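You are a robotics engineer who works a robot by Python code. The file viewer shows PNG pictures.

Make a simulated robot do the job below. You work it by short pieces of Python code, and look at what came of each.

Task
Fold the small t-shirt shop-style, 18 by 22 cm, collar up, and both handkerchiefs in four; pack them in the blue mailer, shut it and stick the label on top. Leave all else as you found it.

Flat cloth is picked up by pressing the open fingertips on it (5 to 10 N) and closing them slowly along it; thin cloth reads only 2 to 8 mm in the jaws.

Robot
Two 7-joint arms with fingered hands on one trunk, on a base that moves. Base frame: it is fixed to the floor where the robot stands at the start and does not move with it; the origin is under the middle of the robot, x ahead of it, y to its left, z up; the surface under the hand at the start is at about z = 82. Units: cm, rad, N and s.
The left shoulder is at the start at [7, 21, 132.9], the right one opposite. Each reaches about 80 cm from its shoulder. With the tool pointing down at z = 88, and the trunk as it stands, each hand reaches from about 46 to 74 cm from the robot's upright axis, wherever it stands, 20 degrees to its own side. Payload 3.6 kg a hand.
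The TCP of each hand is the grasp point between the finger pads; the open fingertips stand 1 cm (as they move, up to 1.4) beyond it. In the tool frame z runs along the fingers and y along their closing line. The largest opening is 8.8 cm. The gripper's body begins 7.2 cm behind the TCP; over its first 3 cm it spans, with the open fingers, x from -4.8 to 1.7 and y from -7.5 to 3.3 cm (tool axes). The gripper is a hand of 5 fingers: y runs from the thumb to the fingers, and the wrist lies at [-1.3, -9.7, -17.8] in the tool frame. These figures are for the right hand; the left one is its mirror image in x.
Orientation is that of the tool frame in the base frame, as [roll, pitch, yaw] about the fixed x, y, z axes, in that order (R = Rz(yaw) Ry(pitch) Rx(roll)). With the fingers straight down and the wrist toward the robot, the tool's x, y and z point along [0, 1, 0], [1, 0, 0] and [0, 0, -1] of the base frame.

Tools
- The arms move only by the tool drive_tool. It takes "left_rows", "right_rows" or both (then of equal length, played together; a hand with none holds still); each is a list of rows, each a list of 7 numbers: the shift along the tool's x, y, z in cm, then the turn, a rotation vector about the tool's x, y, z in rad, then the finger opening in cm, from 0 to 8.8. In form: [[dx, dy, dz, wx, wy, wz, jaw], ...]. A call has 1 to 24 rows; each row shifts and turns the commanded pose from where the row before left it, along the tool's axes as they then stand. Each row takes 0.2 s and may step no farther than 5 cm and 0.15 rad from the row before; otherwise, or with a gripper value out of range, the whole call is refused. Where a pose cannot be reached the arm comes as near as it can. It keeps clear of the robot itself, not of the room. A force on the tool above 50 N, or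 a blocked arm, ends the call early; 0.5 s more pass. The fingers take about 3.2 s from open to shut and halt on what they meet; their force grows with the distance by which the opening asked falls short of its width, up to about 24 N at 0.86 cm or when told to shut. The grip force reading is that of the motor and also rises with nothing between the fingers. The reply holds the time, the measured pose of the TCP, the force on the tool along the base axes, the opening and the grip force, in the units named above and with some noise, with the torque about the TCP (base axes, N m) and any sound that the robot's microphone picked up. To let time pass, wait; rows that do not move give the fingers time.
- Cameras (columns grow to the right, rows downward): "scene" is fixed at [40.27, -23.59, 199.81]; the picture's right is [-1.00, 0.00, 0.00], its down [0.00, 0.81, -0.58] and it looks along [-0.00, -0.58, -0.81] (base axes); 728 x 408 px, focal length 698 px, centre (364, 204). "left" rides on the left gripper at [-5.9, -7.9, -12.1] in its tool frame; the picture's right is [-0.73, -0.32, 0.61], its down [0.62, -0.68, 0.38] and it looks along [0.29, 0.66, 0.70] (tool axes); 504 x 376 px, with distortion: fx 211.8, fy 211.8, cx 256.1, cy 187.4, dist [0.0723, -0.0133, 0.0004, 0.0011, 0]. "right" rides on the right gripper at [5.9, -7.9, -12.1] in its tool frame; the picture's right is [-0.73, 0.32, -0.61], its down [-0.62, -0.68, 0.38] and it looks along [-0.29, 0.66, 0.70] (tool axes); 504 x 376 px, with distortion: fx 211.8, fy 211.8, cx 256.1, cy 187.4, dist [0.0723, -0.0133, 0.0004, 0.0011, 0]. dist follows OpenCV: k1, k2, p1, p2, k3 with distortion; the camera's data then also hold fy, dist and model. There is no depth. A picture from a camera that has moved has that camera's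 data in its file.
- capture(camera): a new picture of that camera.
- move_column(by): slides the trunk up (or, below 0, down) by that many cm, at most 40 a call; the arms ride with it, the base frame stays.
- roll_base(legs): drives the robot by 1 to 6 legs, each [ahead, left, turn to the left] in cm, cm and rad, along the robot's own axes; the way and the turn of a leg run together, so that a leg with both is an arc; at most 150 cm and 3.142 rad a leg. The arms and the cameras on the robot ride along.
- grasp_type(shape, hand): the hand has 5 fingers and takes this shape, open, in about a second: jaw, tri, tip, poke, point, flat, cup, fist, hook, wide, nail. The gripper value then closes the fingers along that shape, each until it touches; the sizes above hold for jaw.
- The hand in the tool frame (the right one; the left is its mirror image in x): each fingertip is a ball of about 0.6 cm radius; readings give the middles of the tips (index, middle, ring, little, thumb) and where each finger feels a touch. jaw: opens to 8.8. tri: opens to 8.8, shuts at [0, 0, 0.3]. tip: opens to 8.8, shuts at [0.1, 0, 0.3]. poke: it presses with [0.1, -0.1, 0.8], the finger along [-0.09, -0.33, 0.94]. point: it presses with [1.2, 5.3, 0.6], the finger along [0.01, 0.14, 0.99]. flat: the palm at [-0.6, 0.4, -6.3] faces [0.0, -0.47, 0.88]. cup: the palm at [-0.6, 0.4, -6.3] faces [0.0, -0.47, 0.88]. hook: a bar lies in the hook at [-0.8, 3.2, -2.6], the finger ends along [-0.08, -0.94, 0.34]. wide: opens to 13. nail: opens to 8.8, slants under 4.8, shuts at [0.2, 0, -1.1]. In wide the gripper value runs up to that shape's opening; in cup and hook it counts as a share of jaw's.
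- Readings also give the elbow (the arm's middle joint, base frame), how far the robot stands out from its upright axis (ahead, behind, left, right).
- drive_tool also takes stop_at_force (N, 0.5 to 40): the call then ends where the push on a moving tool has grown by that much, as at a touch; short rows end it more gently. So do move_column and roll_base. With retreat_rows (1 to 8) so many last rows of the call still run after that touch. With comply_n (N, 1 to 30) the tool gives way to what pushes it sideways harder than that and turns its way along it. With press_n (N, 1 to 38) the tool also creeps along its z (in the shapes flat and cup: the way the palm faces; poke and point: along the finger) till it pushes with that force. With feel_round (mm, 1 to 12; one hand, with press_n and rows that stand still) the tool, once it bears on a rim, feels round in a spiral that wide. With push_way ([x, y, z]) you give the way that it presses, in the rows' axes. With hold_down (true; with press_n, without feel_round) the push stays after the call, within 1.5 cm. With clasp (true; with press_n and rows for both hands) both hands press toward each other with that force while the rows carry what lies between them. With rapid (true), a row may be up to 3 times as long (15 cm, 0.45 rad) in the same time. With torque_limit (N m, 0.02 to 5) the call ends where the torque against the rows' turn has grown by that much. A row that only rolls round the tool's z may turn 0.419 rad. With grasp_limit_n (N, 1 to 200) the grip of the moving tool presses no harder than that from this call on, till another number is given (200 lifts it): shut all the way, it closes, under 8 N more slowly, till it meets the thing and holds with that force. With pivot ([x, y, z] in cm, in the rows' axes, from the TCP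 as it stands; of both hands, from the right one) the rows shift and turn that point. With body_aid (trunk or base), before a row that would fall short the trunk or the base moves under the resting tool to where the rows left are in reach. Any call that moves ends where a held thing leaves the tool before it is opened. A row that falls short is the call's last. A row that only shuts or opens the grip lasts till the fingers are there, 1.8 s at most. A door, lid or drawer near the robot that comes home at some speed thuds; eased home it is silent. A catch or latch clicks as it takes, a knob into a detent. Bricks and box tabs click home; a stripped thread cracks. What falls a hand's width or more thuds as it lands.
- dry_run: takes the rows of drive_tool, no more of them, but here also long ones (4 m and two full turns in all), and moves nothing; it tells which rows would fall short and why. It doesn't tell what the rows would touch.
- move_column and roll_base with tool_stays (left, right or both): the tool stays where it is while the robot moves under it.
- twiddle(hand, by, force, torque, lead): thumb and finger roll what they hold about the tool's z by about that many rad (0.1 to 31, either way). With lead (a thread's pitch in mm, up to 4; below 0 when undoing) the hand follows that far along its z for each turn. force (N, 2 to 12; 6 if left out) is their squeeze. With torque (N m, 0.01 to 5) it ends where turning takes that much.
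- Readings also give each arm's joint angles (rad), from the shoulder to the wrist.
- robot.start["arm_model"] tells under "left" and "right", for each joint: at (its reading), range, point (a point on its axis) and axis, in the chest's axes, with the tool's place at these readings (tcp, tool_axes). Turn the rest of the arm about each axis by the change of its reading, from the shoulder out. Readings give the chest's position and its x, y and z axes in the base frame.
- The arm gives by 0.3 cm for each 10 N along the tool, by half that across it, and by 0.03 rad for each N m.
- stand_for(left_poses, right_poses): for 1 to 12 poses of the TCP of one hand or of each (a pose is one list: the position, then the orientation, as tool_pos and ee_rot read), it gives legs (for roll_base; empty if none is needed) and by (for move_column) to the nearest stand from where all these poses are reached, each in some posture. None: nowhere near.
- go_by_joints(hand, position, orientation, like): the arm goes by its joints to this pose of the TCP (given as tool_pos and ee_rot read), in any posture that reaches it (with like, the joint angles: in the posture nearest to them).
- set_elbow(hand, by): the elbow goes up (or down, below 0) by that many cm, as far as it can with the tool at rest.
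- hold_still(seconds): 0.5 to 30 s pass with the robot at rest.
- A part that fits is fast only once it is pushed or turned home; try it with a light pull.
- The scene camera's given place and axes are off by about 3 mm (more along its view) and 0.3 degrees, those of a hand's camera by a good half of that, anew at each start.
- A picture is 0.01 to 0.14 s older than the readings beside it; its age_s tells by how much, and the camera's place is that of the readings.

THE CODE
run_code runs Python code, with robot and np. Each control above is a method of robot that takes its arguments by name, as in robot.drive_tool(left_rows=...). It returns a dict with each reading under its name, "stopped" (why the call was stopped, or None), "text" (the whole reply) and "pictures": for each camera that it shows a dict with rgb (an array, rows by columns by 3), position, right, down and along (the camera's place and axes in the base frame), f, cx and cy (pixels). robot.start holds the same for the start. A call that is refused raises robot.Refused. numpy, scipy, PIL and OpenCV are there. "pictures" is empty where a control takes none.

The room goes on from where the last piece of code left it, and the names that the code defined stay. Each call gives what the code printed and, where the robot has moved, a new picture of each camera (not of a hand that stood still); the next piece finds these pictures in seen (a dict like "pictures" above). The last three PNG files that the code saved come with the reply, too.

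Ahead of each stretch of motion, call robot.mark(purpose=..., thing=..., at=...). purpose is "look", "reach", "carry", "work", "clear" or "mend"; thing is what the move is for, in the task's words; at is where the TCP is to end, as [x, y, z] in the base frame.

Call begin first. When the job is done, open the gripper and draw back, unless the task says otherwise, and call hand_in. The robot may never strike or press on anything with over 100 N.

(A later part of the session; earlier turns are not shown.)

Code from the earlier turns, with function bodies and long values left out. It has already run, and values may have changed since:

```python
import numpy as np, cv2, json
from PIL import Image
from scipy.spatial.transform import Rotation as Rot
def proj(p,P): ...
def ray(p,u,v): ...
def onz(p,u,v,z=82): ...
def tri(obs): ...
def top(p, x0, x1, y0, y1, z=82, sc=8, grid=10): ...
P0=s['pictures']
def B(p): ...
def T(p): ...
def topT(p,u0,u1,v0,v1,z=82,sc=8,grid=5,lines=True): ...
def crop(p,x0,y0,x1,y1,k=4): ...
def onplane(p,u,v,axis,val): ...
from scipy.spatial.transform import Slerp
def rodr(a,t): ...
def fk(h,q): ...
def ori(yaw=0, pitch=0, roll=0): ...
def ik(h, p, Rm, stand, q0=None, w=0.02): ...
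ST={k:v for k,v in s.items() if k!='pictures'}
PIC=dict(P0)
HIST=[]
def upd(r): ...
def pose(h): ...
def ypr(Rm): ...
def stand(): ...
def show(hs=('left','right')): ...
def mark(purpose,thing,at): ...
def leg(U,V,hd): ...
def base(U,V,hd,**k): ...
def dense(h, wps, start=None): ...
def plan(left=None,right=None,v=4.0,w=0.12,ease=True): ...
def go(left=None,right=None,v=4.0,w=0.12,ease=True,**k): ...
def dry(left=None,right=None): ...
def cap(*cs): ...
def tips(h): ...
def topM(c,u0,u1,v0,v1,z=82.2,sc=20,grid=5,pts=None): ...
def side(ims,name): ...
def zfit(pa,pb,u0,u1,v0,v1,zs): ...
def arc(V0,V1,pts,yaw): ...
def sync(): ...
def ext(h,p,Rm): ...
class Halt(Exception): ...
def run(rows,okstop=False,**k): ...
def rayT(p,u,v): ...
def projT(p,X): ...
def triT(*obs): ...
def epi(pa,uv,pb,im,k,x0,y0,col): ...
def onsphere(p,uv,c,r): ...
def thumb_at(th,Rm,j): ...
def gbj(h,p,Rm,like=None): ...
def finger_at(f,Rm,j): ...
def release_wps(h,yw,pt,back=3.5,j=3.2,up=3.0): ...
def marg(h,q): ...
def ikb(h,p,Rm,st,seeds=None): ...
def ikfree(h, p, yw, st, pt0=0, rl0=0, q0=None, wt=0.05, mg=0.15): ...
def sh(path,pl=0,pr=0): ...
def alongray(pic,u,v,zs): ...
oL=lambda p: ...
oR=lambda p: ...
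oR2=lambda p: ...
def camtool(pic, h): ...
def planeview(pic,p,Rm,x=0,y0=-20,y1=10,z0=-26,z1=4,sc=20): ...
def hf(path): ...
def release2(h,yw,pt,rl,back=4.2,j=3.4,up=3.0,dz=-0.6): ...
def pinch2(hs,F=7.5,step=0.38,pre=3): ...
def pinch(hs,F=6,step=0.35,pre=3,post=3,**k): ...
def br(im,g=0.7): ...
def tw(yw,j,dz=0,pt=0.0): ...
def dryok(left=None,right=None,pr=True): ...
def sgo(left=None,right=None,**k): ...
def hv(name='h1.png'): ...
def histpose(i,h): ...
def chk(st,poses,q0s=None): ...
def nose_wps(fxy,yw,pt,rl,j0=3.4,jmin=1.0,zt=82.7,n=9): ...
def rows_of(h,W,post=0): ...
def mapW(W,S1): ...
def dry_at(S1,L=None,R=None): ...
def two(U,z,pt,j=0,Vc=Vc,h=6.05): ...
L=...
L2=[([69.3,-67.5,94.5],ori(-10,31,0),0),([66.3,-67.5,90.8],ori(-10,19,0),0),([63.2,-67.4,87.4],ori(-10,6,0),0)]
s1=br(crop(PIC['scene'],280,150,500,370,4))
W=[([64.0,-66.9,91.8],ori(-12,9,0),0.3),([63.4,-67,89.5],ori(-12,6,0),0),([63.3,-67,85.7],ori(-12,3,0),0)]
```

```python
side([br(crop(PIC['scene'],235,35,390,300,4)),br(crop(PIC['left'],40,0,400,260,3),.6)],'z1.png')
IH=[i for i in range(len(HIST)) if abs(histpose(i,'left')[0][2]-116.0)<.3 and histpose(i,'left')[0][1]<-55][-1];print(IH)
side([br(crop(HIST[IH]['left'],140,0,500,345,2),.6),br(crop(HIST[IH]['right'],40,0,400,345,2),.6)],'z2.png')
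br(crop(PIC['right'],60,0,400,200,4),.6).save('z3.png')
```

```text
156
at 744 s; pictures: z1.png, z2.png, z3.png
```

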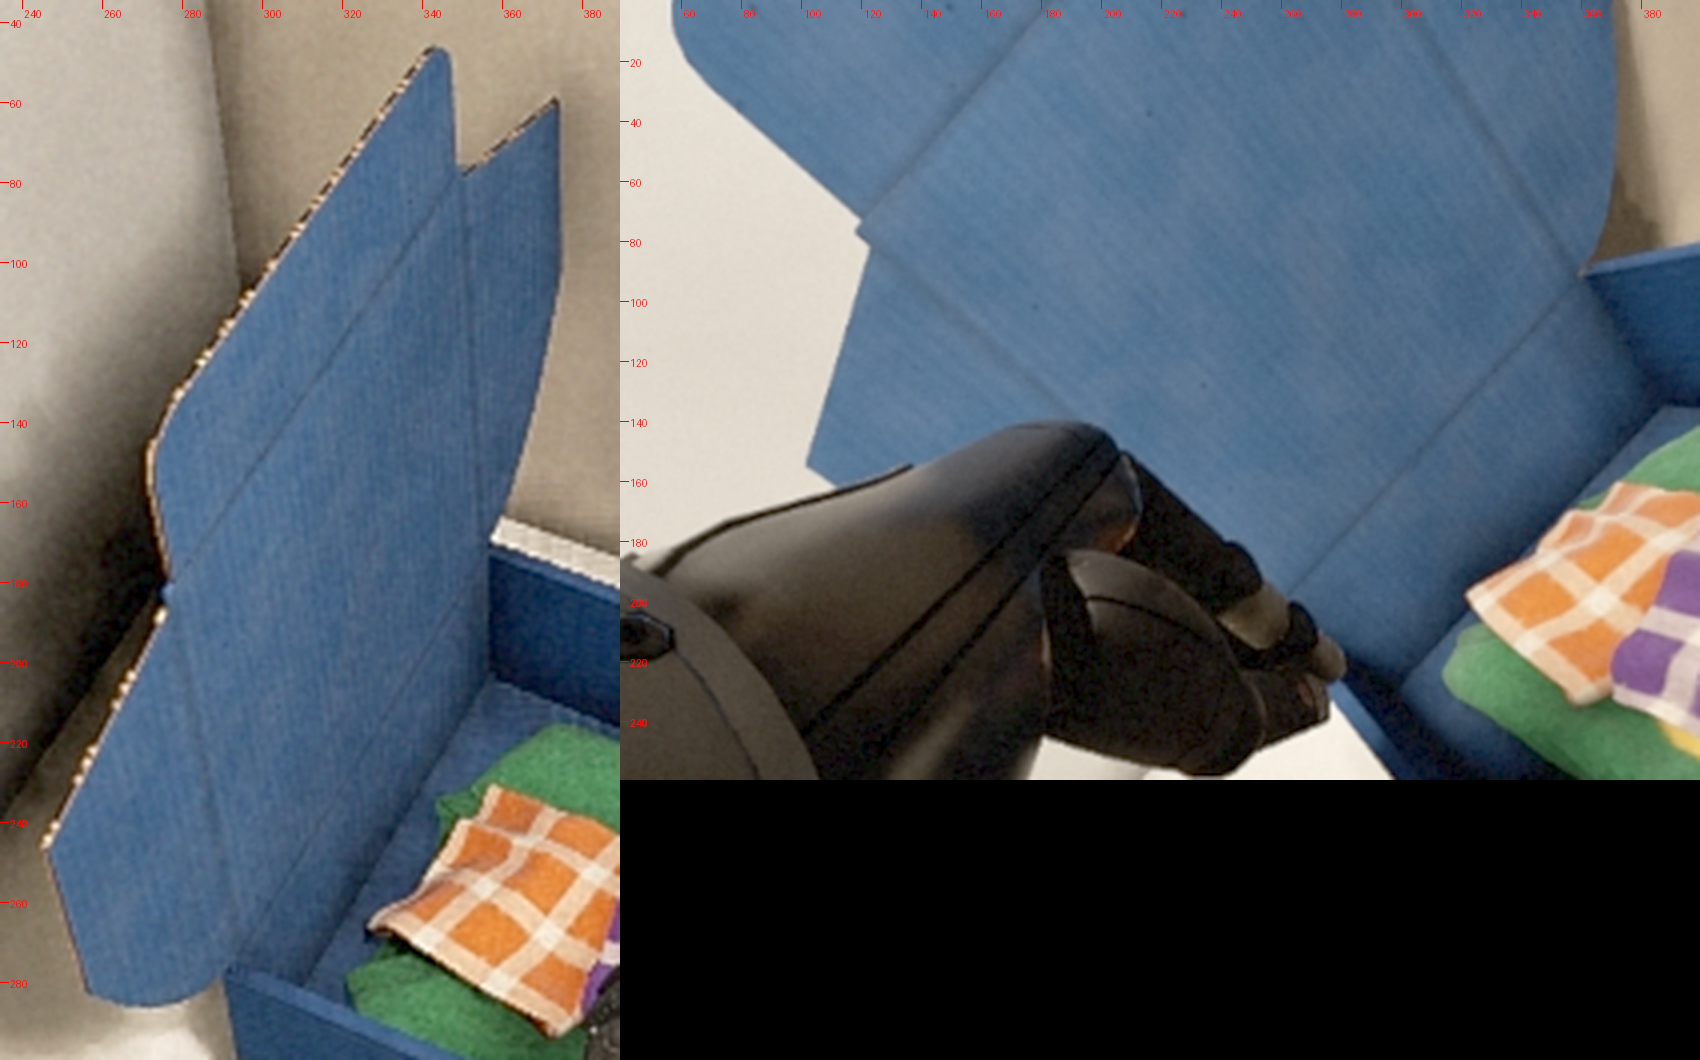

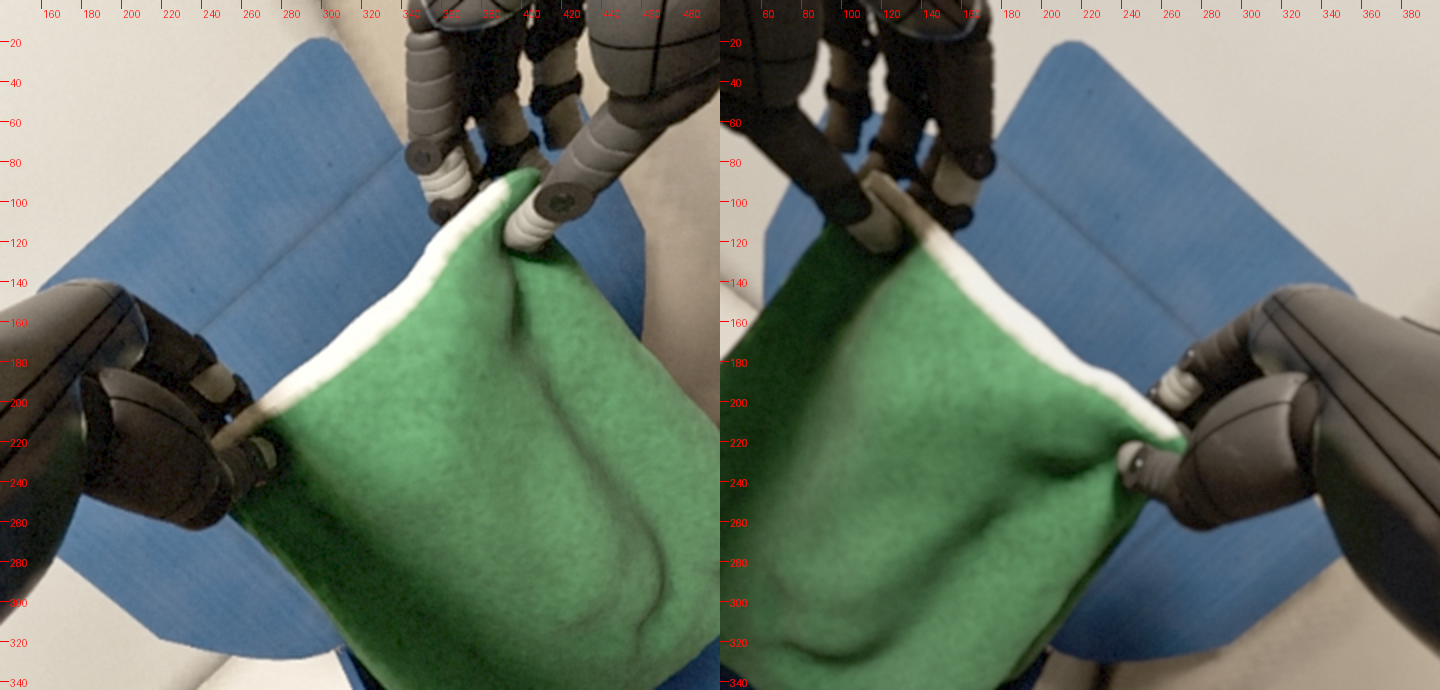

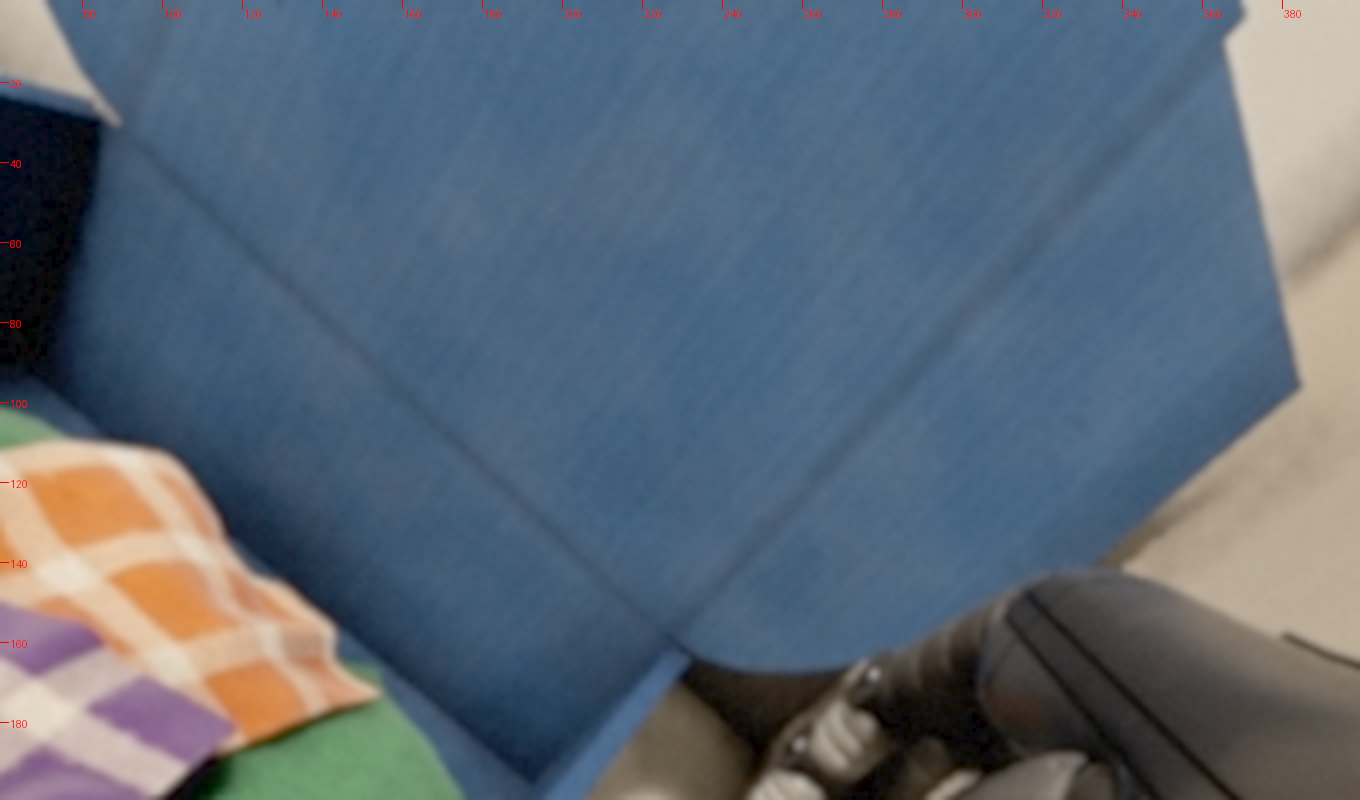

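```python
S_,L_,R_=PIC['scene'],PIC['left'],PIC['right'];HL,HR=HIST[156]['left'],HIST[156]['right']
print('Lflap top',triT((S_,245.5,246),(L_,101.5,154.5)))
print('Lflap notch',triT((S_,276,186),(L_,123,81)))
print('lid TL corner',triT((S_,275,182),(L_,117.5,76.5)))
print('Lflap low',triT((S_,256,282),(HL,220,318.5)))
print('Rflap top',triT((S_,373.5,59),(R_,384,95)))
print('Rflap notch',triT((S_,349.5,78),(R_,365,9.5)))
print('Rflap low',triT((S_,374.5,101),(HR,295,321),(HL,462,113)))
print('hinge R',triT((L_,359,91),(R_,227,158)),triT((L_,359,91),(S_,356.5,170)))
print('hinge L',triT((R_,89,30.5),(S_,293.5,274)))
def onU(p,u,v,U):
    o,d=rayT(p,u,v);return (o+d*(U-o[0])/d[0]).round(1)
for U in(84.5,85.5):
    print(U,'Rflap arc',[onU(R_,u,v,U).tolist() for u,v in[(231,162),(245,166.5),(260,167),(275,165),(300,153),(340,133),(384,95)]])
    print(U,'Lflap arc',[onU(HL,u,v,U).tolist() for u,v in[(307,324),(290,328),(270,328),(245,324),(220,318.5),(170,280)]])
    print(U,'tuck',[onU(HL,u,v,U).tolist() for u,v in[(160,143),(285,25),(298,18),(312,24),(340,73)]],[onU(HR,u,v,U).tolist() for u,v in[(355,144),(226,25),(215,19),(202,26),(178,70)]])
print('tuck corner L',triT((HR,215,19),(L_,59,16)),'R',triT((HL,298,18),(S_,344,46)))
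print('front-left top',triT((L_,386,368),(S_,430,335)),'front-right',triT((R_,102,325),(S_,482,219)))
```

```text
Lflap top (array([ 84.56, -45.97, 114.32]), [0.22, 0.22])
Lflap notch (array([ 84.23, -55.24, 117.69]), [0.2, 0.2])
lid TL corner (array([ 84.37, -55.27, 118.43]), [0.13, 0.13])
Lflap low (array([ 84.56, -46.02, 103.54]), [0.2, 0.2])
Rflap top (array([ 83.76, -88.88, 114.37]), [0.01, 0.01])
Rflap notch (array([ 84.06, -79.84, 117.66]), [0.01, 0.01])
Rflap low (array([ 83.2 , -88.63, 104.37]), [0.12, 0.06, 0.18])
hinge R (array([ 83.23, -79.74,  93.11]), [0.04, 0.04]) (array([ 83.2 , -79.93,  93.13]), [0.19, 0.19])
hinge L (array([ 83.88, -55.16,  92.58]), [0.47, 0.47])
84.5 Rflap arc [[84.5, -80.7, 92.5], [84.5, -82.9, 93.7], [84.5, -84.8, 95.5], [84.5, -86.2, 97.5], [84.5, -87.5, 101.8], [84.5, -89.2, 107.8], [84.5, -89.1, 114.5]]
84.5 Lflap arc [[84.5, -54.3, 92.5], [84.5, -52.0, 94.1], [84.5, -49.9, 96.7], [84.5, -47.9, 100.2], [84.5, -46.3, 103.8], [84.5, -46.2, 113.3]]
84.5 tuck [[84.5, -58.1, 126.4], [84.5, -77.0, 126.5], [84.5, -78.6, 126.1], [84.5, -79.5, 124.7], [84.5, -79.5, 118.6]] [[84.5, -77.4, 126.3], [84.5, -58.2, 126.2], [84.5, -56.9, 125.9], [84.5, -56.0, 124.5], [84.5, -56.2, 119.2]]
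85.5 Rflap arc [[85.5, -80.8, 92.1], [85.5, -83.1, 93.2], [85.5, -85.0, 95.1], [85.5, -86.5, 97.2], [85.5, -87.8, 101.6], [85.5, -89.6, 107.8], [85.5, -89.4, 114.7]]
85.5 Lflap arc [[85.5, -53.9, 91.4], [85.5, -51.6, 93.0], [85.5, -49.4, 95.7], [85.5, -47.3, 99.4], [85.5, -45.6, 103.1], [85.5, -45.5, 112.9]]
85.5 tuck [[85.5, -57.9, 126.5], [85.5, -77.5, 126.6], [85.5, -79.1, 126.2], [85.5, -80.1, 124.8], [85.5, -80.1, 118.4]] [[85.5, -77.6, 126.4], [85.5, -57.7, 126.4], [85.5, -56.3, 126.0], [85.5, -55.5, 124.6], [85.5, -55.6, 119.1]]
tuck corner L (array([ 85.81, -56.15, 126.06]), [0.02, 0.02]) R (array([ 84.  , -78.2 , 126.01]), [0.08, 0.08])
front-left top (array([ 57.48, -54.03,  92.79]), [0.15, 0.15]) front-right (array([ 57.42, -80.09,  92.43]), [0.2, 0.2])
at 744 s; pictures: none, as the robot has not moved
```

```python
print(ST['trunk travel left (down, up)'],ST['stands out'])
SG={'left':1,'right':-1}
def hs(h,ph,tilt=0):
    s=SG[h];a=np.radians(ph)
    y=np.array([np.cos(a),s*np.sin(a),0]);z=np.array([np.sin(a),-s*np.cos(a),0])
    return Rot.from_euler('y',tilt,degrees=True).as_matrix()@np.c_[np.cross(y,z),y,z]
CR={'left':np.array([84.3,-55.2]),'right':np.array([84.0,-79.9])}
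def flap_pose(h,phi,ph,j,w=8.3,off=0.8,z=110.5,jc=None):
    s=SG[h];a=np.radians(phi);d=np.array([-np.sin(a),s*np.cos(a)]);n=np.array([np.cos(a),s*np.sin(a)])
    F=CR[h]+w*d+off*n;Rm=hs(h,ph)
    return (finger_at([F[0],F[1],z],Rm,j),Rm,j if jc is None else jc)
poses={h:[flap_pose(h,0,66,6,w=11)[:2],flap_pose(h,0,66,3)[:2],flap_pose(h,45,66,.5)[:2],flap_pose(h,90,55,3)[:2],flap_pose(h,110,48,4)[:2]] for h in SG}
chk(stand(),poses)
chk((21,-58,-4,133.8),poses)
```

```text
[-87.4, 6.6] [52.0, 27.0, 36.0, 44.0]
l [ 83. -47. 110.] e 0.0 q [ 0.2   0.08 -0.47  1.7  -1.2  -0.92  2.8 ] mg 0.2 7 elb [ 40. -32. 104.] wr [ 63. -49. 109.]
l [ 84. -49. 110.] e 0.0 q [ 0.24  0.06 -0.49  1.65 -1.21 -0.94  2.82] mg 0.18 7 elb [ 41. -32. 105.] wr [ 64. -50. 109.]
l [ 78. -49. 110.] e 0.0 q [ 0.08  0.03 -0.52  1.81 -1.29 -0.97  2.78] mg 0.23 7 elb [ 36. -33. 103.] wr [ 58. -51. 109.]
l [ 75. -56. 110.] e 0.0 q [ 0.05  0.03 -0.64  1.86 -1.27 -0.91  2.75] mg 0.25 7 elb [ 35. -33. 103.] wr [ 54. -54. 109.]
l [ 74. -59. 110.] e 0.0 q [ 0.09  0.05 -0.69  1.84 -1.19 -0.85  2.74] mg 0.26 7 elb [ 36. -32. 103.] wr [ 55. -54. 109.]
r [ 83. -88. 110.] e 0.0 q [ 0.31  0.04  0.17  1.49  0.49 -0.26  1.09] mg 0.44 2 elb [ 36. -76. 106.] wr [ 63. -86. 109.]
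r [ 84. -86. 110.] e 0.0 q [ 0.31  0.03  0.14  1.48  0.37 -0.24  1.2 ] mg 0.43 2 elb [ 36. -76. 106.] wr [ 63. -85. 109.]
r [ 78. -86. 110.] e 0.0 q [ 0.13  0.06  0.12  1.72  0.26 -0.29  1.37] mg 0.46 2 elb [ 30. -76. 104.] wr [ 58. -84. 109.]
r [ 74. -79. 110.] e 0.0 q [-0.01  0.07  0.06  1.89  0.6  -0.35  1.07] mg 0.48 2 elb [ 26. -75. 103.] wr [ 54. -81. 109.]
r [ 74. -76. 110.] e 0.0 q [-0.01  0.08  0.03  1.89  0.83 -0.4   0.87] mg 0.48 2 elb [ 26. -75. 103.] wr [ 54. -81. 109.]
l [ 83. -47. 110.] e 0.0 q [ 0.2   0.16 -0.45  1.72 -1.08 -0.81  2.78] mg 0.23 7 elb [ 38. -34. 104.] wr [ 63. -49. 109.]
l [ 84. -49. 110.] e 0.0 q [ 0.23  0.14 -0.48  1.68 -1.1  -0.83  2.79] mg 0.21 7 elb [ 39. -35. 105.] wr [ 64. -50. 109.]
l [ 78. -49. 110.] e 0.0 q [ 0.07  0.12 -0.48  1.87 -1.16 -0.86  2.74] mg 0.26 7 elb [ 34. -35. 103.] wr [ 58. -51. 109.]
l [ 75. -56. 110.] e 0.0 q [ 0.02  0.13 -0.6   1.94 -1.13 -0.8   2.71] mg 0.3 7 elb [ 33. -35. 103.] wr [ 54. -54. 109.]
l [ 74. -59. 110.] e 0.0 q [ 0.06  0.15 -0.65  1.92 -1.06 -0.73  2.68] mg 0.32 7 elb [ 34. -35. 103.] wr [ 55. -54. 109.]
r [ 83. -88. 110.] e 0.0 q [ 0.17  0.09  0.05  1.67 -0.32 -0.29  1.96] mg 0.49 2 elb [ 34. -83. 104.] wr [ 63. -86. 109.]
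r [ 84. -86. 110.] e 0.0 q [ 0.19  0.14 -0.05  1.65 -0.56 -0.34  2.25] mg 0.54 2 elb [ 35. -84. 105.] wr [ 63. -85. 109.]
r [ 78. -86. 110.] e 0.0 q [ 0.01  0.17 -0.05  1.87 -0.57 -0.39  2.29] mg 0.57 2 elb [ 29. -85. 104.] wr [ 58. -84. 109.]
r [ 74. -79. 110.] e 0.0 q [-0.12  0.07 -0.04  2.   -0.05 -0.31  1.69] mg 0.47 2 elb [ 26. -81. 103.] wr [ 54. -81. 109.]
r [ 74. -76. 110.] e 0.0 q [-0.12  0.07 -0.06  2.    0.29 -0.32  1.35] mg 0.47 2 elb [ 26. -81. 103.] wr [ 54. -81. 109.]
at 744 s; pictures: none, as the robot has not moved
```

```python
def mid(h,W,f,p):
    p0,R0_=pose(h);Rm=Slerp([0,1],Rot.from_matrix([R0_,W[1]]))(f).as_matrix()
    return (np.array(p,float),Rm,W[2]*min(1,f*1.5))
EL=flap_pose('left',0,66,6,w=11.2,off=1.0);ER=flap_pose('right',0,66,6,w=11.2,off=1.0)
print(EL[0],ER[0])
L=[mid('left',EL,.5,[68,-50.5,107]),mid('left',EL,.95,[76,EL[0][1],110.3]),EL]
Rw=[mid('right',ER,.5,[68,-85,106.5]),mid('right',ER,.95,[76,ER[0][1],110.3]),ER]
mark('reach','side flaps of the blue mailer',EL[0])
assert dryok(L,Rw)
go(L[:2],Rw[:2],v=2.5,w=.13,okstop=True)
cap();show();hv()
```

```text
[ 83.56 -47.17 110.5 ] [ 83.26 -87.93 110.5 ]
left joints allow a turn about the tool's z of: [5.236, -0.873]|right joints allow a turn about the tool's z of: [0.175, -5.236]|stops so far: 1, the hardest at 50 N|stopped in row 13 (right hand): the force on the tool passed its limit at 50 N (the readings are from after the stop); the commanded pose is now the measured one
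STOP stopped in row 13 (right hand): the force on the tool passed its limit at 50 N (the readings are from after the stop); the commanded pose is now the measured one
t 748.2 stand [ 20.96 -50.76 -10.08 133.84] stopped stopped in row 13 (right hand): the force on the tool passed its limit at 50 N (the readings are from after the stop); the commanded pose is now the measured one
left [ 70.99 -48.69 108.62] ypr [ 47.8  19.3 -69.6] F [ 0.6 -0.9 -1.6] w 5.92 gf 0.1 elb [ 30. -26. 104.] q [-0.17  0.21 -0.53  2.15 -1.06 -0.84  2.15]
right [ 71.29 -83.83 108.8 ] ypr [-56.5  15.5  70. ] F [1.1 8.  1.5] w 5.19 gf 0.1 elb [ 25. -74. 103.] q [-0.07  0.01  0.23  2.    0.56 -0.54  0.64]
at 748 s; hardest force stop 50 N; pictures: scene, right, left, h1.png
```

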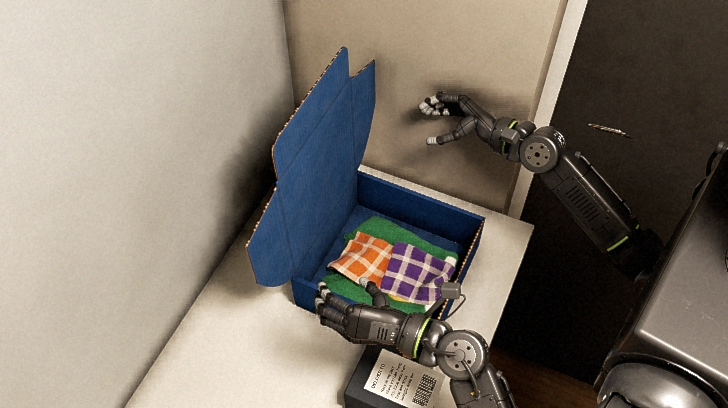

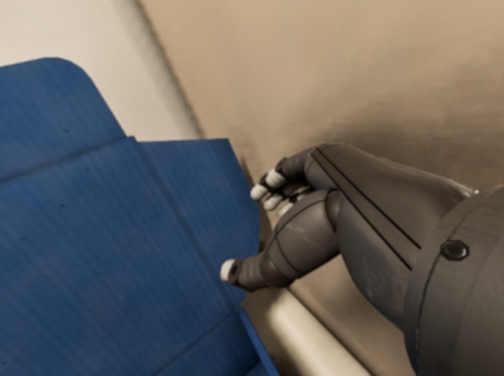

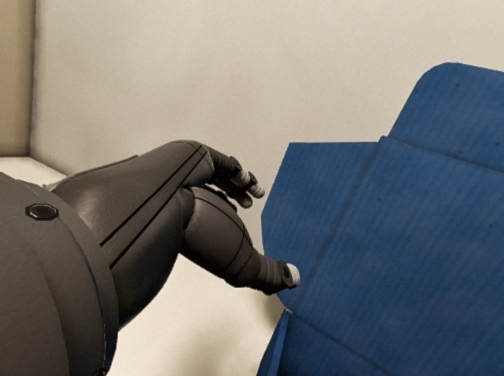

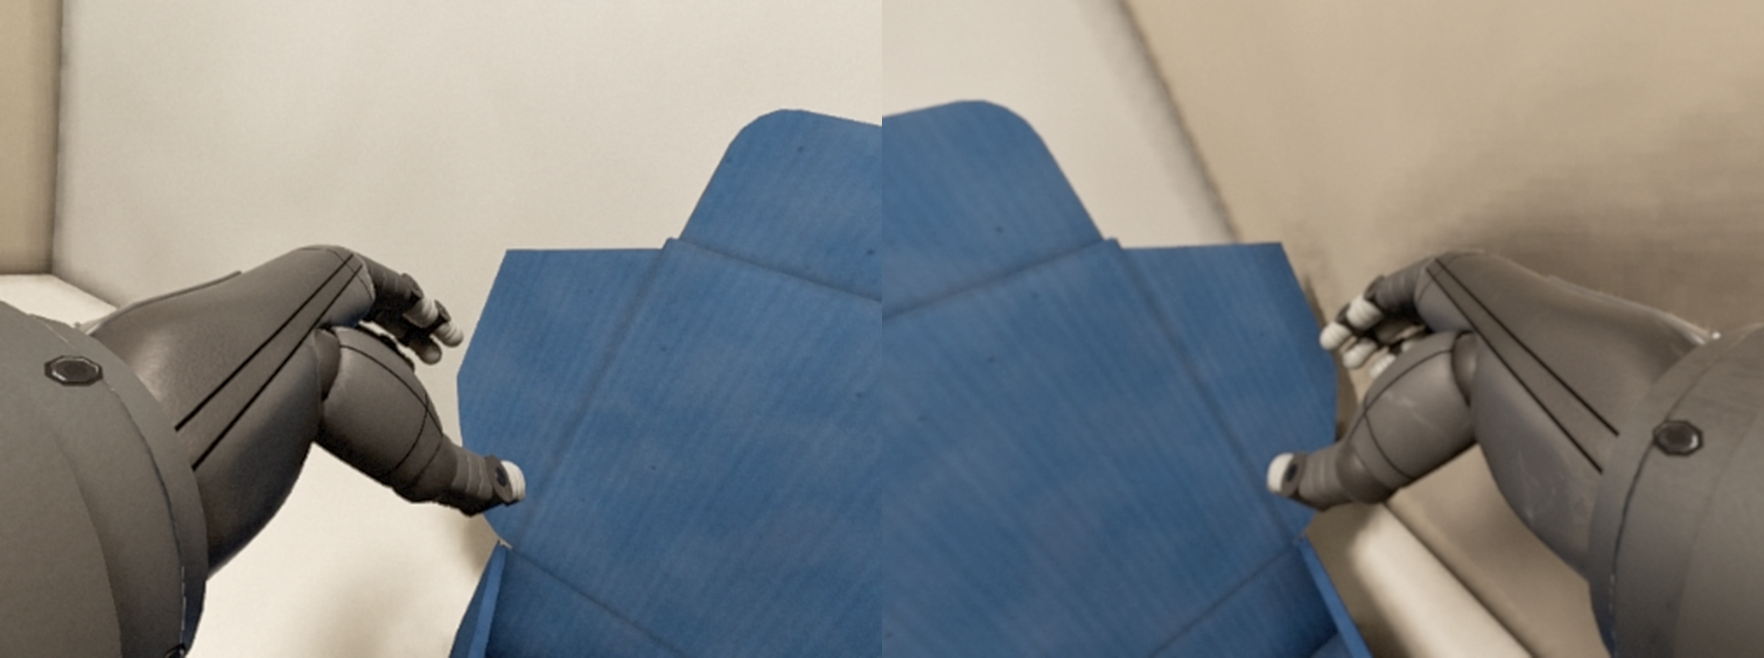

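```python
pr,Rr=pose('right');print(tips('right').round(1),ST['right_touch'],T(ST['right_torque']) if 'right_torque' in ST else [k for k in ST if k.startswith('right')])
mark('mend','right hand off the side wall',pr+[0,2.5,0])
go(right=[(pr+[0,2.5,0],Rr,5.2)],v=1.0,okstop=True)
cap();show()
Image.fromarray(PIC['scene']['rgb']).resize((1456,816),Image.LANCZOS).save('s1.png')
br(crop(P0['scene'],330,0,640,300,3)).save('s0.png')
br(topM(P0['scene'],40,105,-110,-75,82.05,14,5,pts=[])).save('s2.png')
```

```text
[[ 73.4 -86.1 110. ]
 [ 73.1 -86.6 108.7]
 [ 72.7 -87.6 107.5]
 [ 71.8 -88.5 106.7]
 [ 69.8 -81.  107.8]] [None, None, [-2.82, 4.84, -3.82], None, None] ['right_tool_pos', 'right_ee_rot', 'right_force', 'right_ft_torque', 'right_grip_width', 'right_gripper_force', 'right_shape', 'right_fingertips', 'right_joint angles', 'right_elbow', "right joints allow a turn about the tool's z of", 'right_mean force', 'right hand out of reach, approached as far as the arm can', 'right_still pressing with', 'right_touch']
right joints allow a turn about the tool's z of: [0.175, -5.236]|stops so far: 1, the hardest at 50 N
t 750.4 stand [ 20.97 -50.75 -10.08 133.85] stopped None
left [ 70.98 -48.87 108.63] ypr [ 47.7  19.4 -69.5] F [ 1.2 -1.6 -0.7] w 5.92 gf 0.0 elb [ 30. -26. 104.] q [-0.17  0.22 -0.53  2.15 -1.06 -0.84  2.15]
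right [ 71.24 -81.39 108.73] ypr [-56.4  15.3  70. ] F [-1.1 -1.  -0.5] w 5.19 gf 0.0 elb [ 24. -73. 103.] q [-0.1   0.01  0.14  2.04  0.41 -0.51  0.79]
at 750 s; pictures: scene, right, s1.png, s0.png, s2.png
```

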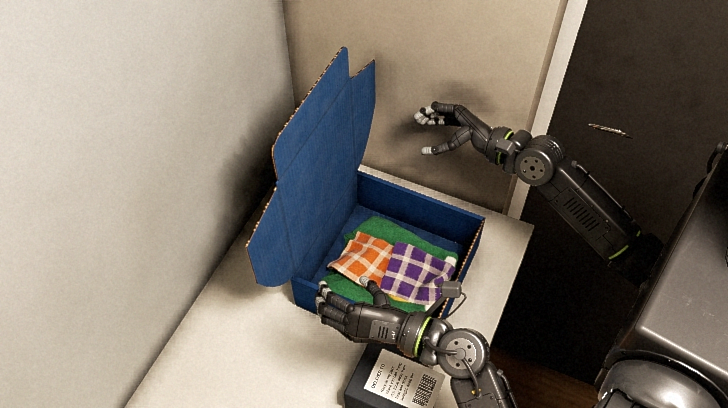

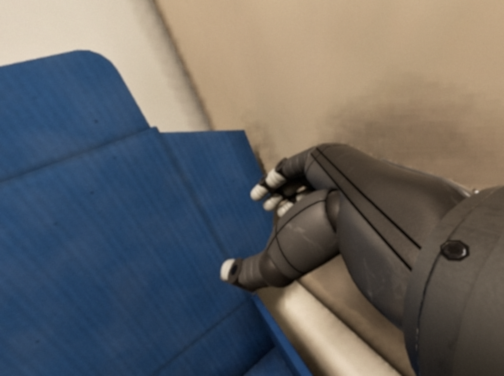

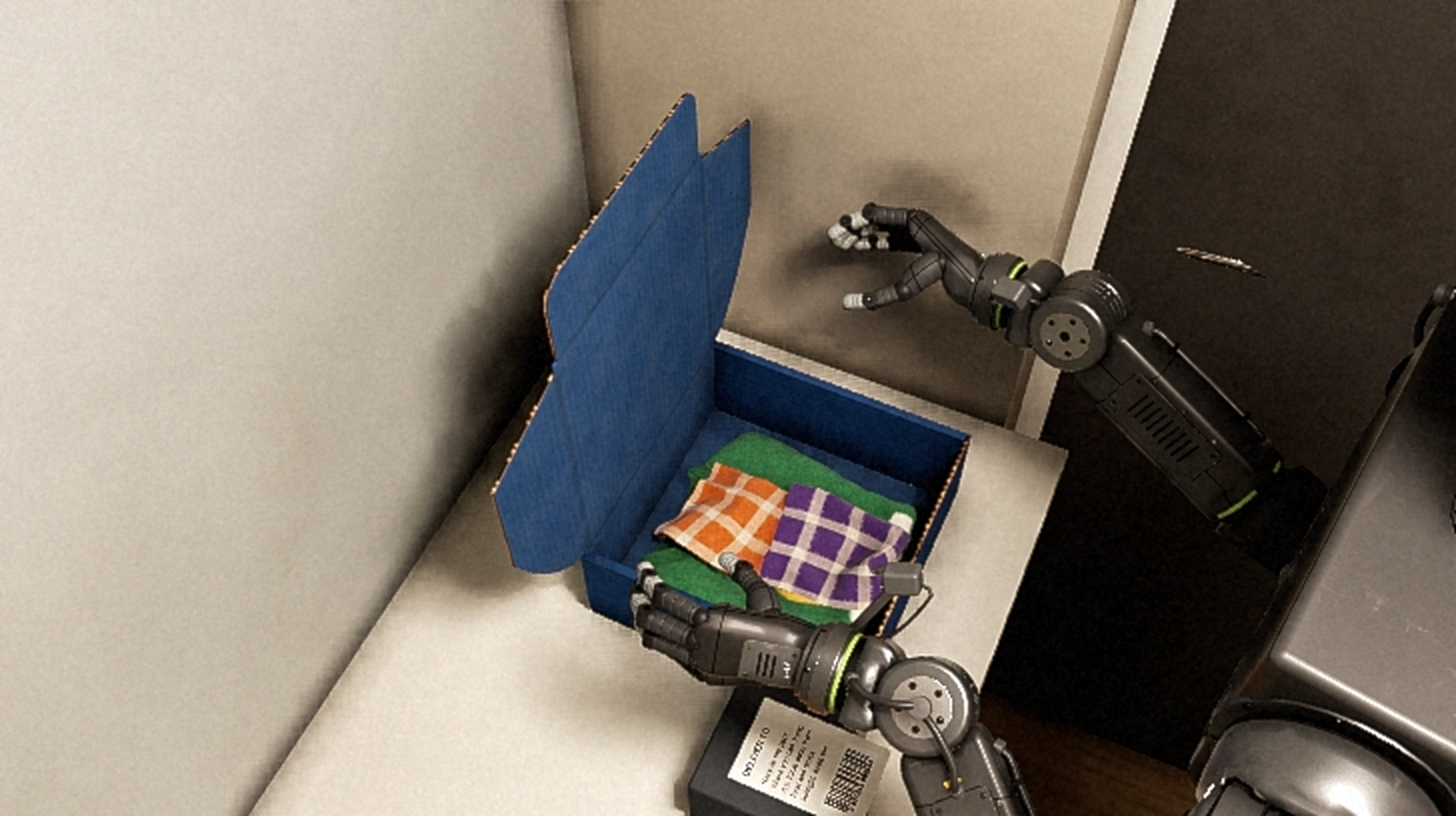

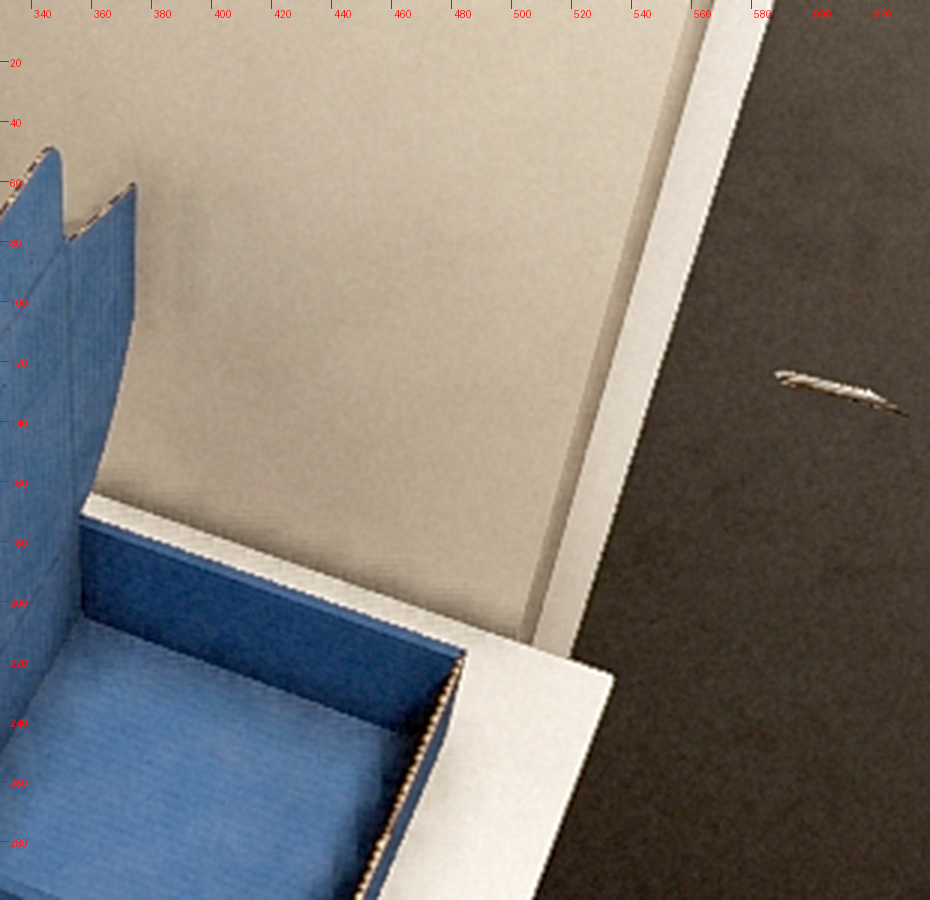

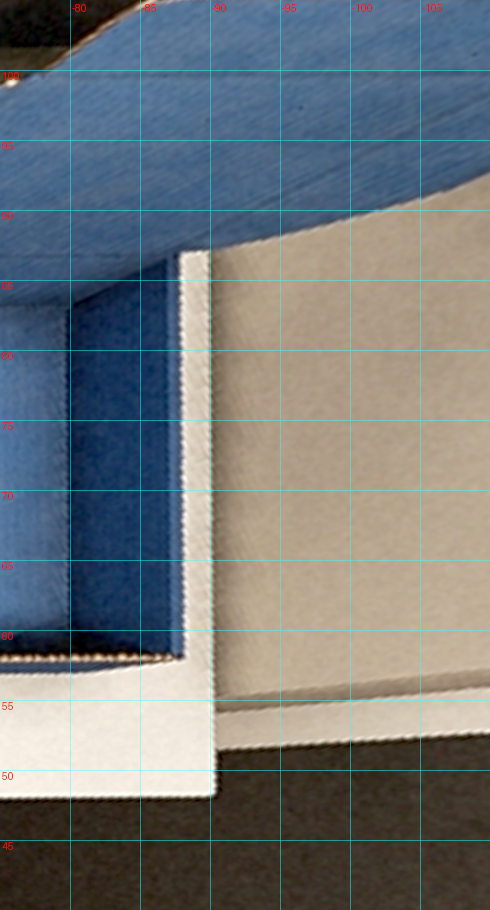

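```python
Rc=ori(-56.5,15.5,70);print('touch',np.array([71.29,-83.83,108.8])+Rc@np.array([-2.82,4.84,-3.82]))
# corner between back wall and side wall, seen by the right camera
for uv in[(170,40),(200,100)]:
    print(onU(PIC['right'],*uv,102.3))
def top_pose(h,phi,yw,pt,j,w=4.3,z=113.5,off=0.,jc=None):
    s=SG[h];a=np.radians(phi);d=np.array([-np.sin(a),s*np.cos(a)]);n=np.array([np.cos(a),s*np.sin(a)])
    F=CR[h]+w*d+off*n
    return (np.array([F[0],F[1],z]),ori(yw,pt,0),j if jc is None else jc)
for zt in(133.8,140):
  for pt in(22,32):
    print(zt,pt);S=list(stand());S[3]=zt
    chk(S,{'right':[top_pose('right',0,-15,pt,3,z=119)[:2],top_pose('right',12,-15,pt,3)[:2],top_pose('right',60,-60,pt,3)[:2],top_pose('right',100,-30,pt,3)[:2]]})
S=list(stand());S[3]=140;chk(S,{'left':poses['left']})
```

```text
touch [ 70.26 -90.53 108.8 ]
[102.3 -90.7 131.8]
[102.3 -91.  121.4]
133.8 22
r [ 84. -84. 119.] e 0.0 q [ 0.76  0.25 -0.23  1.62  0.11 -1.33  0.3 ] mg 0.09 6 elb [ 45. -83. 114.] wr [ 69. -81. 132.]
r [ 83. -84. 114.] e 0.0 q [ 0.63  0.23 -0.2   1.64  0.06 -1.22  0.3 ] mg 0.19 6 elb [ 43. -82. 111.] wr [ 68. -81. 126.]
r [ 80. -82. 114.] e 0.0 q [ 0.66 -0.34  0.02  1.49 -1.08 -1.39  0.72] mg 0.02 6 elb [ 46. -66. 113.] wr [ 71. -69. 126.]
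r [ 80. -79. 114.] e 0.0 q [ 0.53 -0.05 -0.18  1.78 -0.43 -1.39  0.42] mg 0.03 6 elb [ 42. -73. 109.] wr [ 66. -72. 126.]
133.8 32
r [ 84. -84. 119.] e 0.0 q [ 0.65  0.22 -0.18  1.71  0.01 -1.14  0.29] mg 0.27 6 elb [ 43. -82. 112.] wr [ 67. -81. 129.]
r [ 83. -84. 114.] e 0.0 q [ 0.52  0.21 -0.17  1.71 -0.03 -1.02  0.31] mg 0.4 6 elb [ 40. -81. 109.] wr [ 66. -81. 123.]
r [ 80. -82. 114.] e 0.0 q [ 0.58 -0.28 -0.1   1.5  -1.16 -1.33  0.85] mg 0.09 6 elb [ 44. -67. 111.] wr [ 70. -67. 123.]
r [ 80. -79. 114.] e 0.0 q [ 0.43 -0.04 -0.22  1.83 -0.54 -1.2   0.5 ] mg 0.21 6 elb [ 40. -73. 107.] wr [ 64. -71. 123.]
140 22
r [ 84. -84. 119.] e 0.0 q [ 0.64  0.22 -0.2   1.59  0.06 -1.18  0.29] mg 0.23 6 elb [ 43. -82. 118.] wr [ 69. -81. 132.]
r [ 83. -84. 114.] e 0.0 q [ 0.53  0.2  -0.18  1.57  0.02 -1.05  0.3 ] mg 0.36 6 elb [ 41. -81. 115.] wr [ 68. -81. 126.]
r [ 80. -82. 114.] e 0.0 q [ 0.57 -0.26 -0.06  1.41 -1.02 -1.35  0.88] mg 0.07 6 elb [ 44. -68. 117.] wr [ 71. -69. 126.]
r [ 80. -79. 114.] e 0.0 q [ 0.43 -0.02 -0.21  1.71 -0.45 -1.24  0.52] mg 0.18 6 elb [ 39. -74. 113.] wr [ 66. -72. 126.]
140 32
r [ 84. -84. 119.] e 0.0 q [ 0.53  0.2  -0.17  1.66 -0.03 -0.98  0.31] mg 0.43 6 elb [ 41. -81. 116.] wr [ 67. -81. 129.]
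r [ 83. -84. 114.] e 0.0 q [ 0.43  0.19 -0.17  1.61 -0.08 -0.84  0.34] mg 0.57 6 elb [ 38. -80. 114.] wr [ 66. -81. 123.]
r [ 80. -82. 114.] e 0.0 q [ 0.51 -0.24 -0.13  1.4  -1.16 -1.27  1.01] mg 0.15 6 elb [ 42. -68. 116.] wr [ 70. -67. 123.]
r [ 80. -79. 114.] e 0.0 q [ 0.34  0.   -0.25  1.74 -0.59 -1.06  0.64] mg 0.36 6 elb [ 37. -74. 112.] wr [ 64. -71. 123.]
l [ 83. -47. 110.] e 0.31 q [ 0.1  -0.15 -0.22  1.52 -1.56 -0.63  2.98] mg 0.02 7 elb [ 36. -37. 110.] wr [ 63. -49. 110.]
l [ 84. -49. 110.] e 0.46 q [ 0.13 -0.16 -0.24  1.48 -1.57 -0.65  2.98] mg 0.02 7 elb [ 37. -38. 110.] wr [ 64. -50. 110.]
l [ 78. -49. 110.] e 0.27 q [-0.01 -0.11 -0.36  1.64 -1.56 -0.76  2.98] mg 0.02 7 elb [ 33. -36. 110.] wr [ 58. -51. 110.]
l [ 75. -56. 110.] e 0.14 q [-0.06 -0.09 -0.5   1.67 -1.56 -0.7   2.98] mg 0.02 7 elb [ 32. -35. 109.] wr [ 54. -54. 109.]
l [ 74. -59. 110.] e 0.03 q [-0.02 -0.06 -0.55  1.65 -1.51 -0.64  2.98] mg 0.02 7 elb [ 33. -35. 109.] wr [ 55. -54. 109.]
at 750 s; pictures: none, as the robot has not moved
```

```python
print('L top',triT((PIC['left'],289.5,142.5),(L_,101.5,154.5)),triT((PIC['left'],289.5,142.5),(S_,245.5,246)))
print('L notch',triT((PIC['left'],378,141.5),(L_,123,81)))
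print('R top',triT((PIC['right'],244.5,130),(R_,384,95)),triT((PIC['right'],244.5,130),(S_,373.5,59)))
print('R notch',triT((PIC['right'],159.5,132),(R_,365,9.5)))
def hand_pts(h,p,Rm,j):
    e=j/2*.45
    P=np.array([[-4.8,j/2+1.3,-1],[-4.8,3.7+e,-3.8],[-4.8,3.3,-7.2],[-4.8,3.3,-10],[-4.8,-7.5,-10.5],[2,3.7+e,-3.8],[-2.8,3.8+e,-3.8],[2,3.3,-8],[1.3,j/2+1.3,.5],[-2.9,j/2+1.3,.5],[0,-j/2-1.3,.5],[0,-3.8-e,-4.5],[7.9,-7.9,-12.1],[5.9,-10,-12.1],[5.9,-7.9,-14]])
    W=np.array([-1.3,-9.7,-17.8])
    if h=='left': P=P*[-1,1,1];W=W*[-1,1,1]
    w=p+Rm@W
    return np.r_[p+P@Rm.T,[w+4.8*np.array(d) for d in([1,0,0],[-1,0,0],[0,1,0],[0,-1,0],[0,0,-1])]]
def wall_gap(W,h='right'):
    rows=plan(**{h:W})[h+'_rows'];p,Rm=pose(h);g=[]
    for r in rows:
        p=p+Rm@np.array(r[:3]);Rm=Rm@Rot.from_rotvec(r[3:6]).as_matrix();P=hand_pts(h,p,Rm,r[6]);P=P[P[:,0]>49]
        g.append(P[:,1].min()+90.5)
    return np.round(g,1)
TR0=top_pose('right',0,-14,32,4,z=118.3)
Rw=[mid('right',TR0,.5,[72,-80.5,114]),mid('right',TR0,1,[77,-83,118.6]),TR0]
Rw=[(p,Rm,4) for p,Rm,j in Rw]
L=[mid('left',EL,.6,[74,-47.6,110]),mid('left',EL,1,[78,-47.2,110.4]),(EL[0]-[2.5,0,0],EL[1],6)]
L=[(p,Rm,6) for p,Rm,j in L]
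print(wall_gap(Rw),dryok(L,Rw))
```

```text
L top (array([ 84.67, -46.2 , 114.5 ]), [0.09, 0.09]) (array([ 84.54, -46.02, 114.42]), [0.31, 0.31])
L notch (array([ 84.38, -55.42, 117.86]), [0.03, 0.03])
R top (array([ 82.3 , -88.55, 114.13]), [0.15, 0.15]) (array([ 83.9 , -89.33, 114.03]), [0.08, 0.08])
R notch (array([ 83.34, -79.91, 117.46]), [0.09, 0.09])
[0.3 0.6 1.  1.3 1.7 2.2 2.5 2.7 2.5 2.4 2.  1.4 1.1] True
at 750 s; pictures: scene
```

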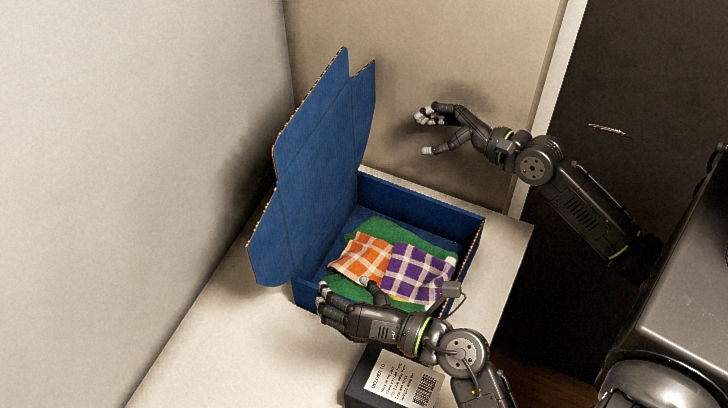

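```python
CR={'left':np.array([84.4,-55.25]),'right':np.array([83.6,-79.9])}
TR0=top_pose('right',0,-14,32,4,w=4.2,z=118.3)
Rw=[(mid('right',TR0,.5,[72,-80.2,114])[0],mid('right',TR0,.5,[0,0,0])[1],4),(np.array([77,-82.8,118.6]),TR0[1],4),TR0]
mark('reach','side flaps of the blue mailer',TR0[0])
go(L[:2],Rw[:2],v=2.2,w=.13,okstop=True)
if not ST['stopped']: go(L[2:],Rw[2:],v=1.6,okstop=True,stop_at_force=6)
cap();show();hv()
br(crop(PIC['scene'],230,0,480,330,3)).save('z1.png')
```

```text
left joints allow a turn about the tool's z of: [4.712, -1.396]|right joints allow a turn about the tool's z of: [0.698, -4.014]|stops so far: 1, the hardest at 50 N
left joints allow a turn about the tool's z of: [5.411, -1.396]|right joints allow a turn about the tool's z of: [1.047, -2.618]|stops so far: 1, the hardest at 50 N
t 756.9 stand [ 20.97 -50.75 -10.08 133.81] stopped None
left [ 81.13 -47.15 110.5 ] ypr [ 66.2   0.  -90.4] F [ 0.9 -0.  -0.3] w 6.16 gf 0.0 elb [ 39. -30. 104.] q [ 0.13  0.11 -0.49  1.8  -1.22 -0.96  2.8 ]
right [ 83.6  -83.99 118.34] ypr [-13.6  31.9  -0.4] F [-1.   0.3 -0.2] w 4.03 gf 0.1 elb [ 42. -86. 112.] q [ 0.65  0.37 -0.32  1.76  0.08 -1.14  0.45]
at 757 s; pictures: scene, right, left, h1.png, z1.png
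```

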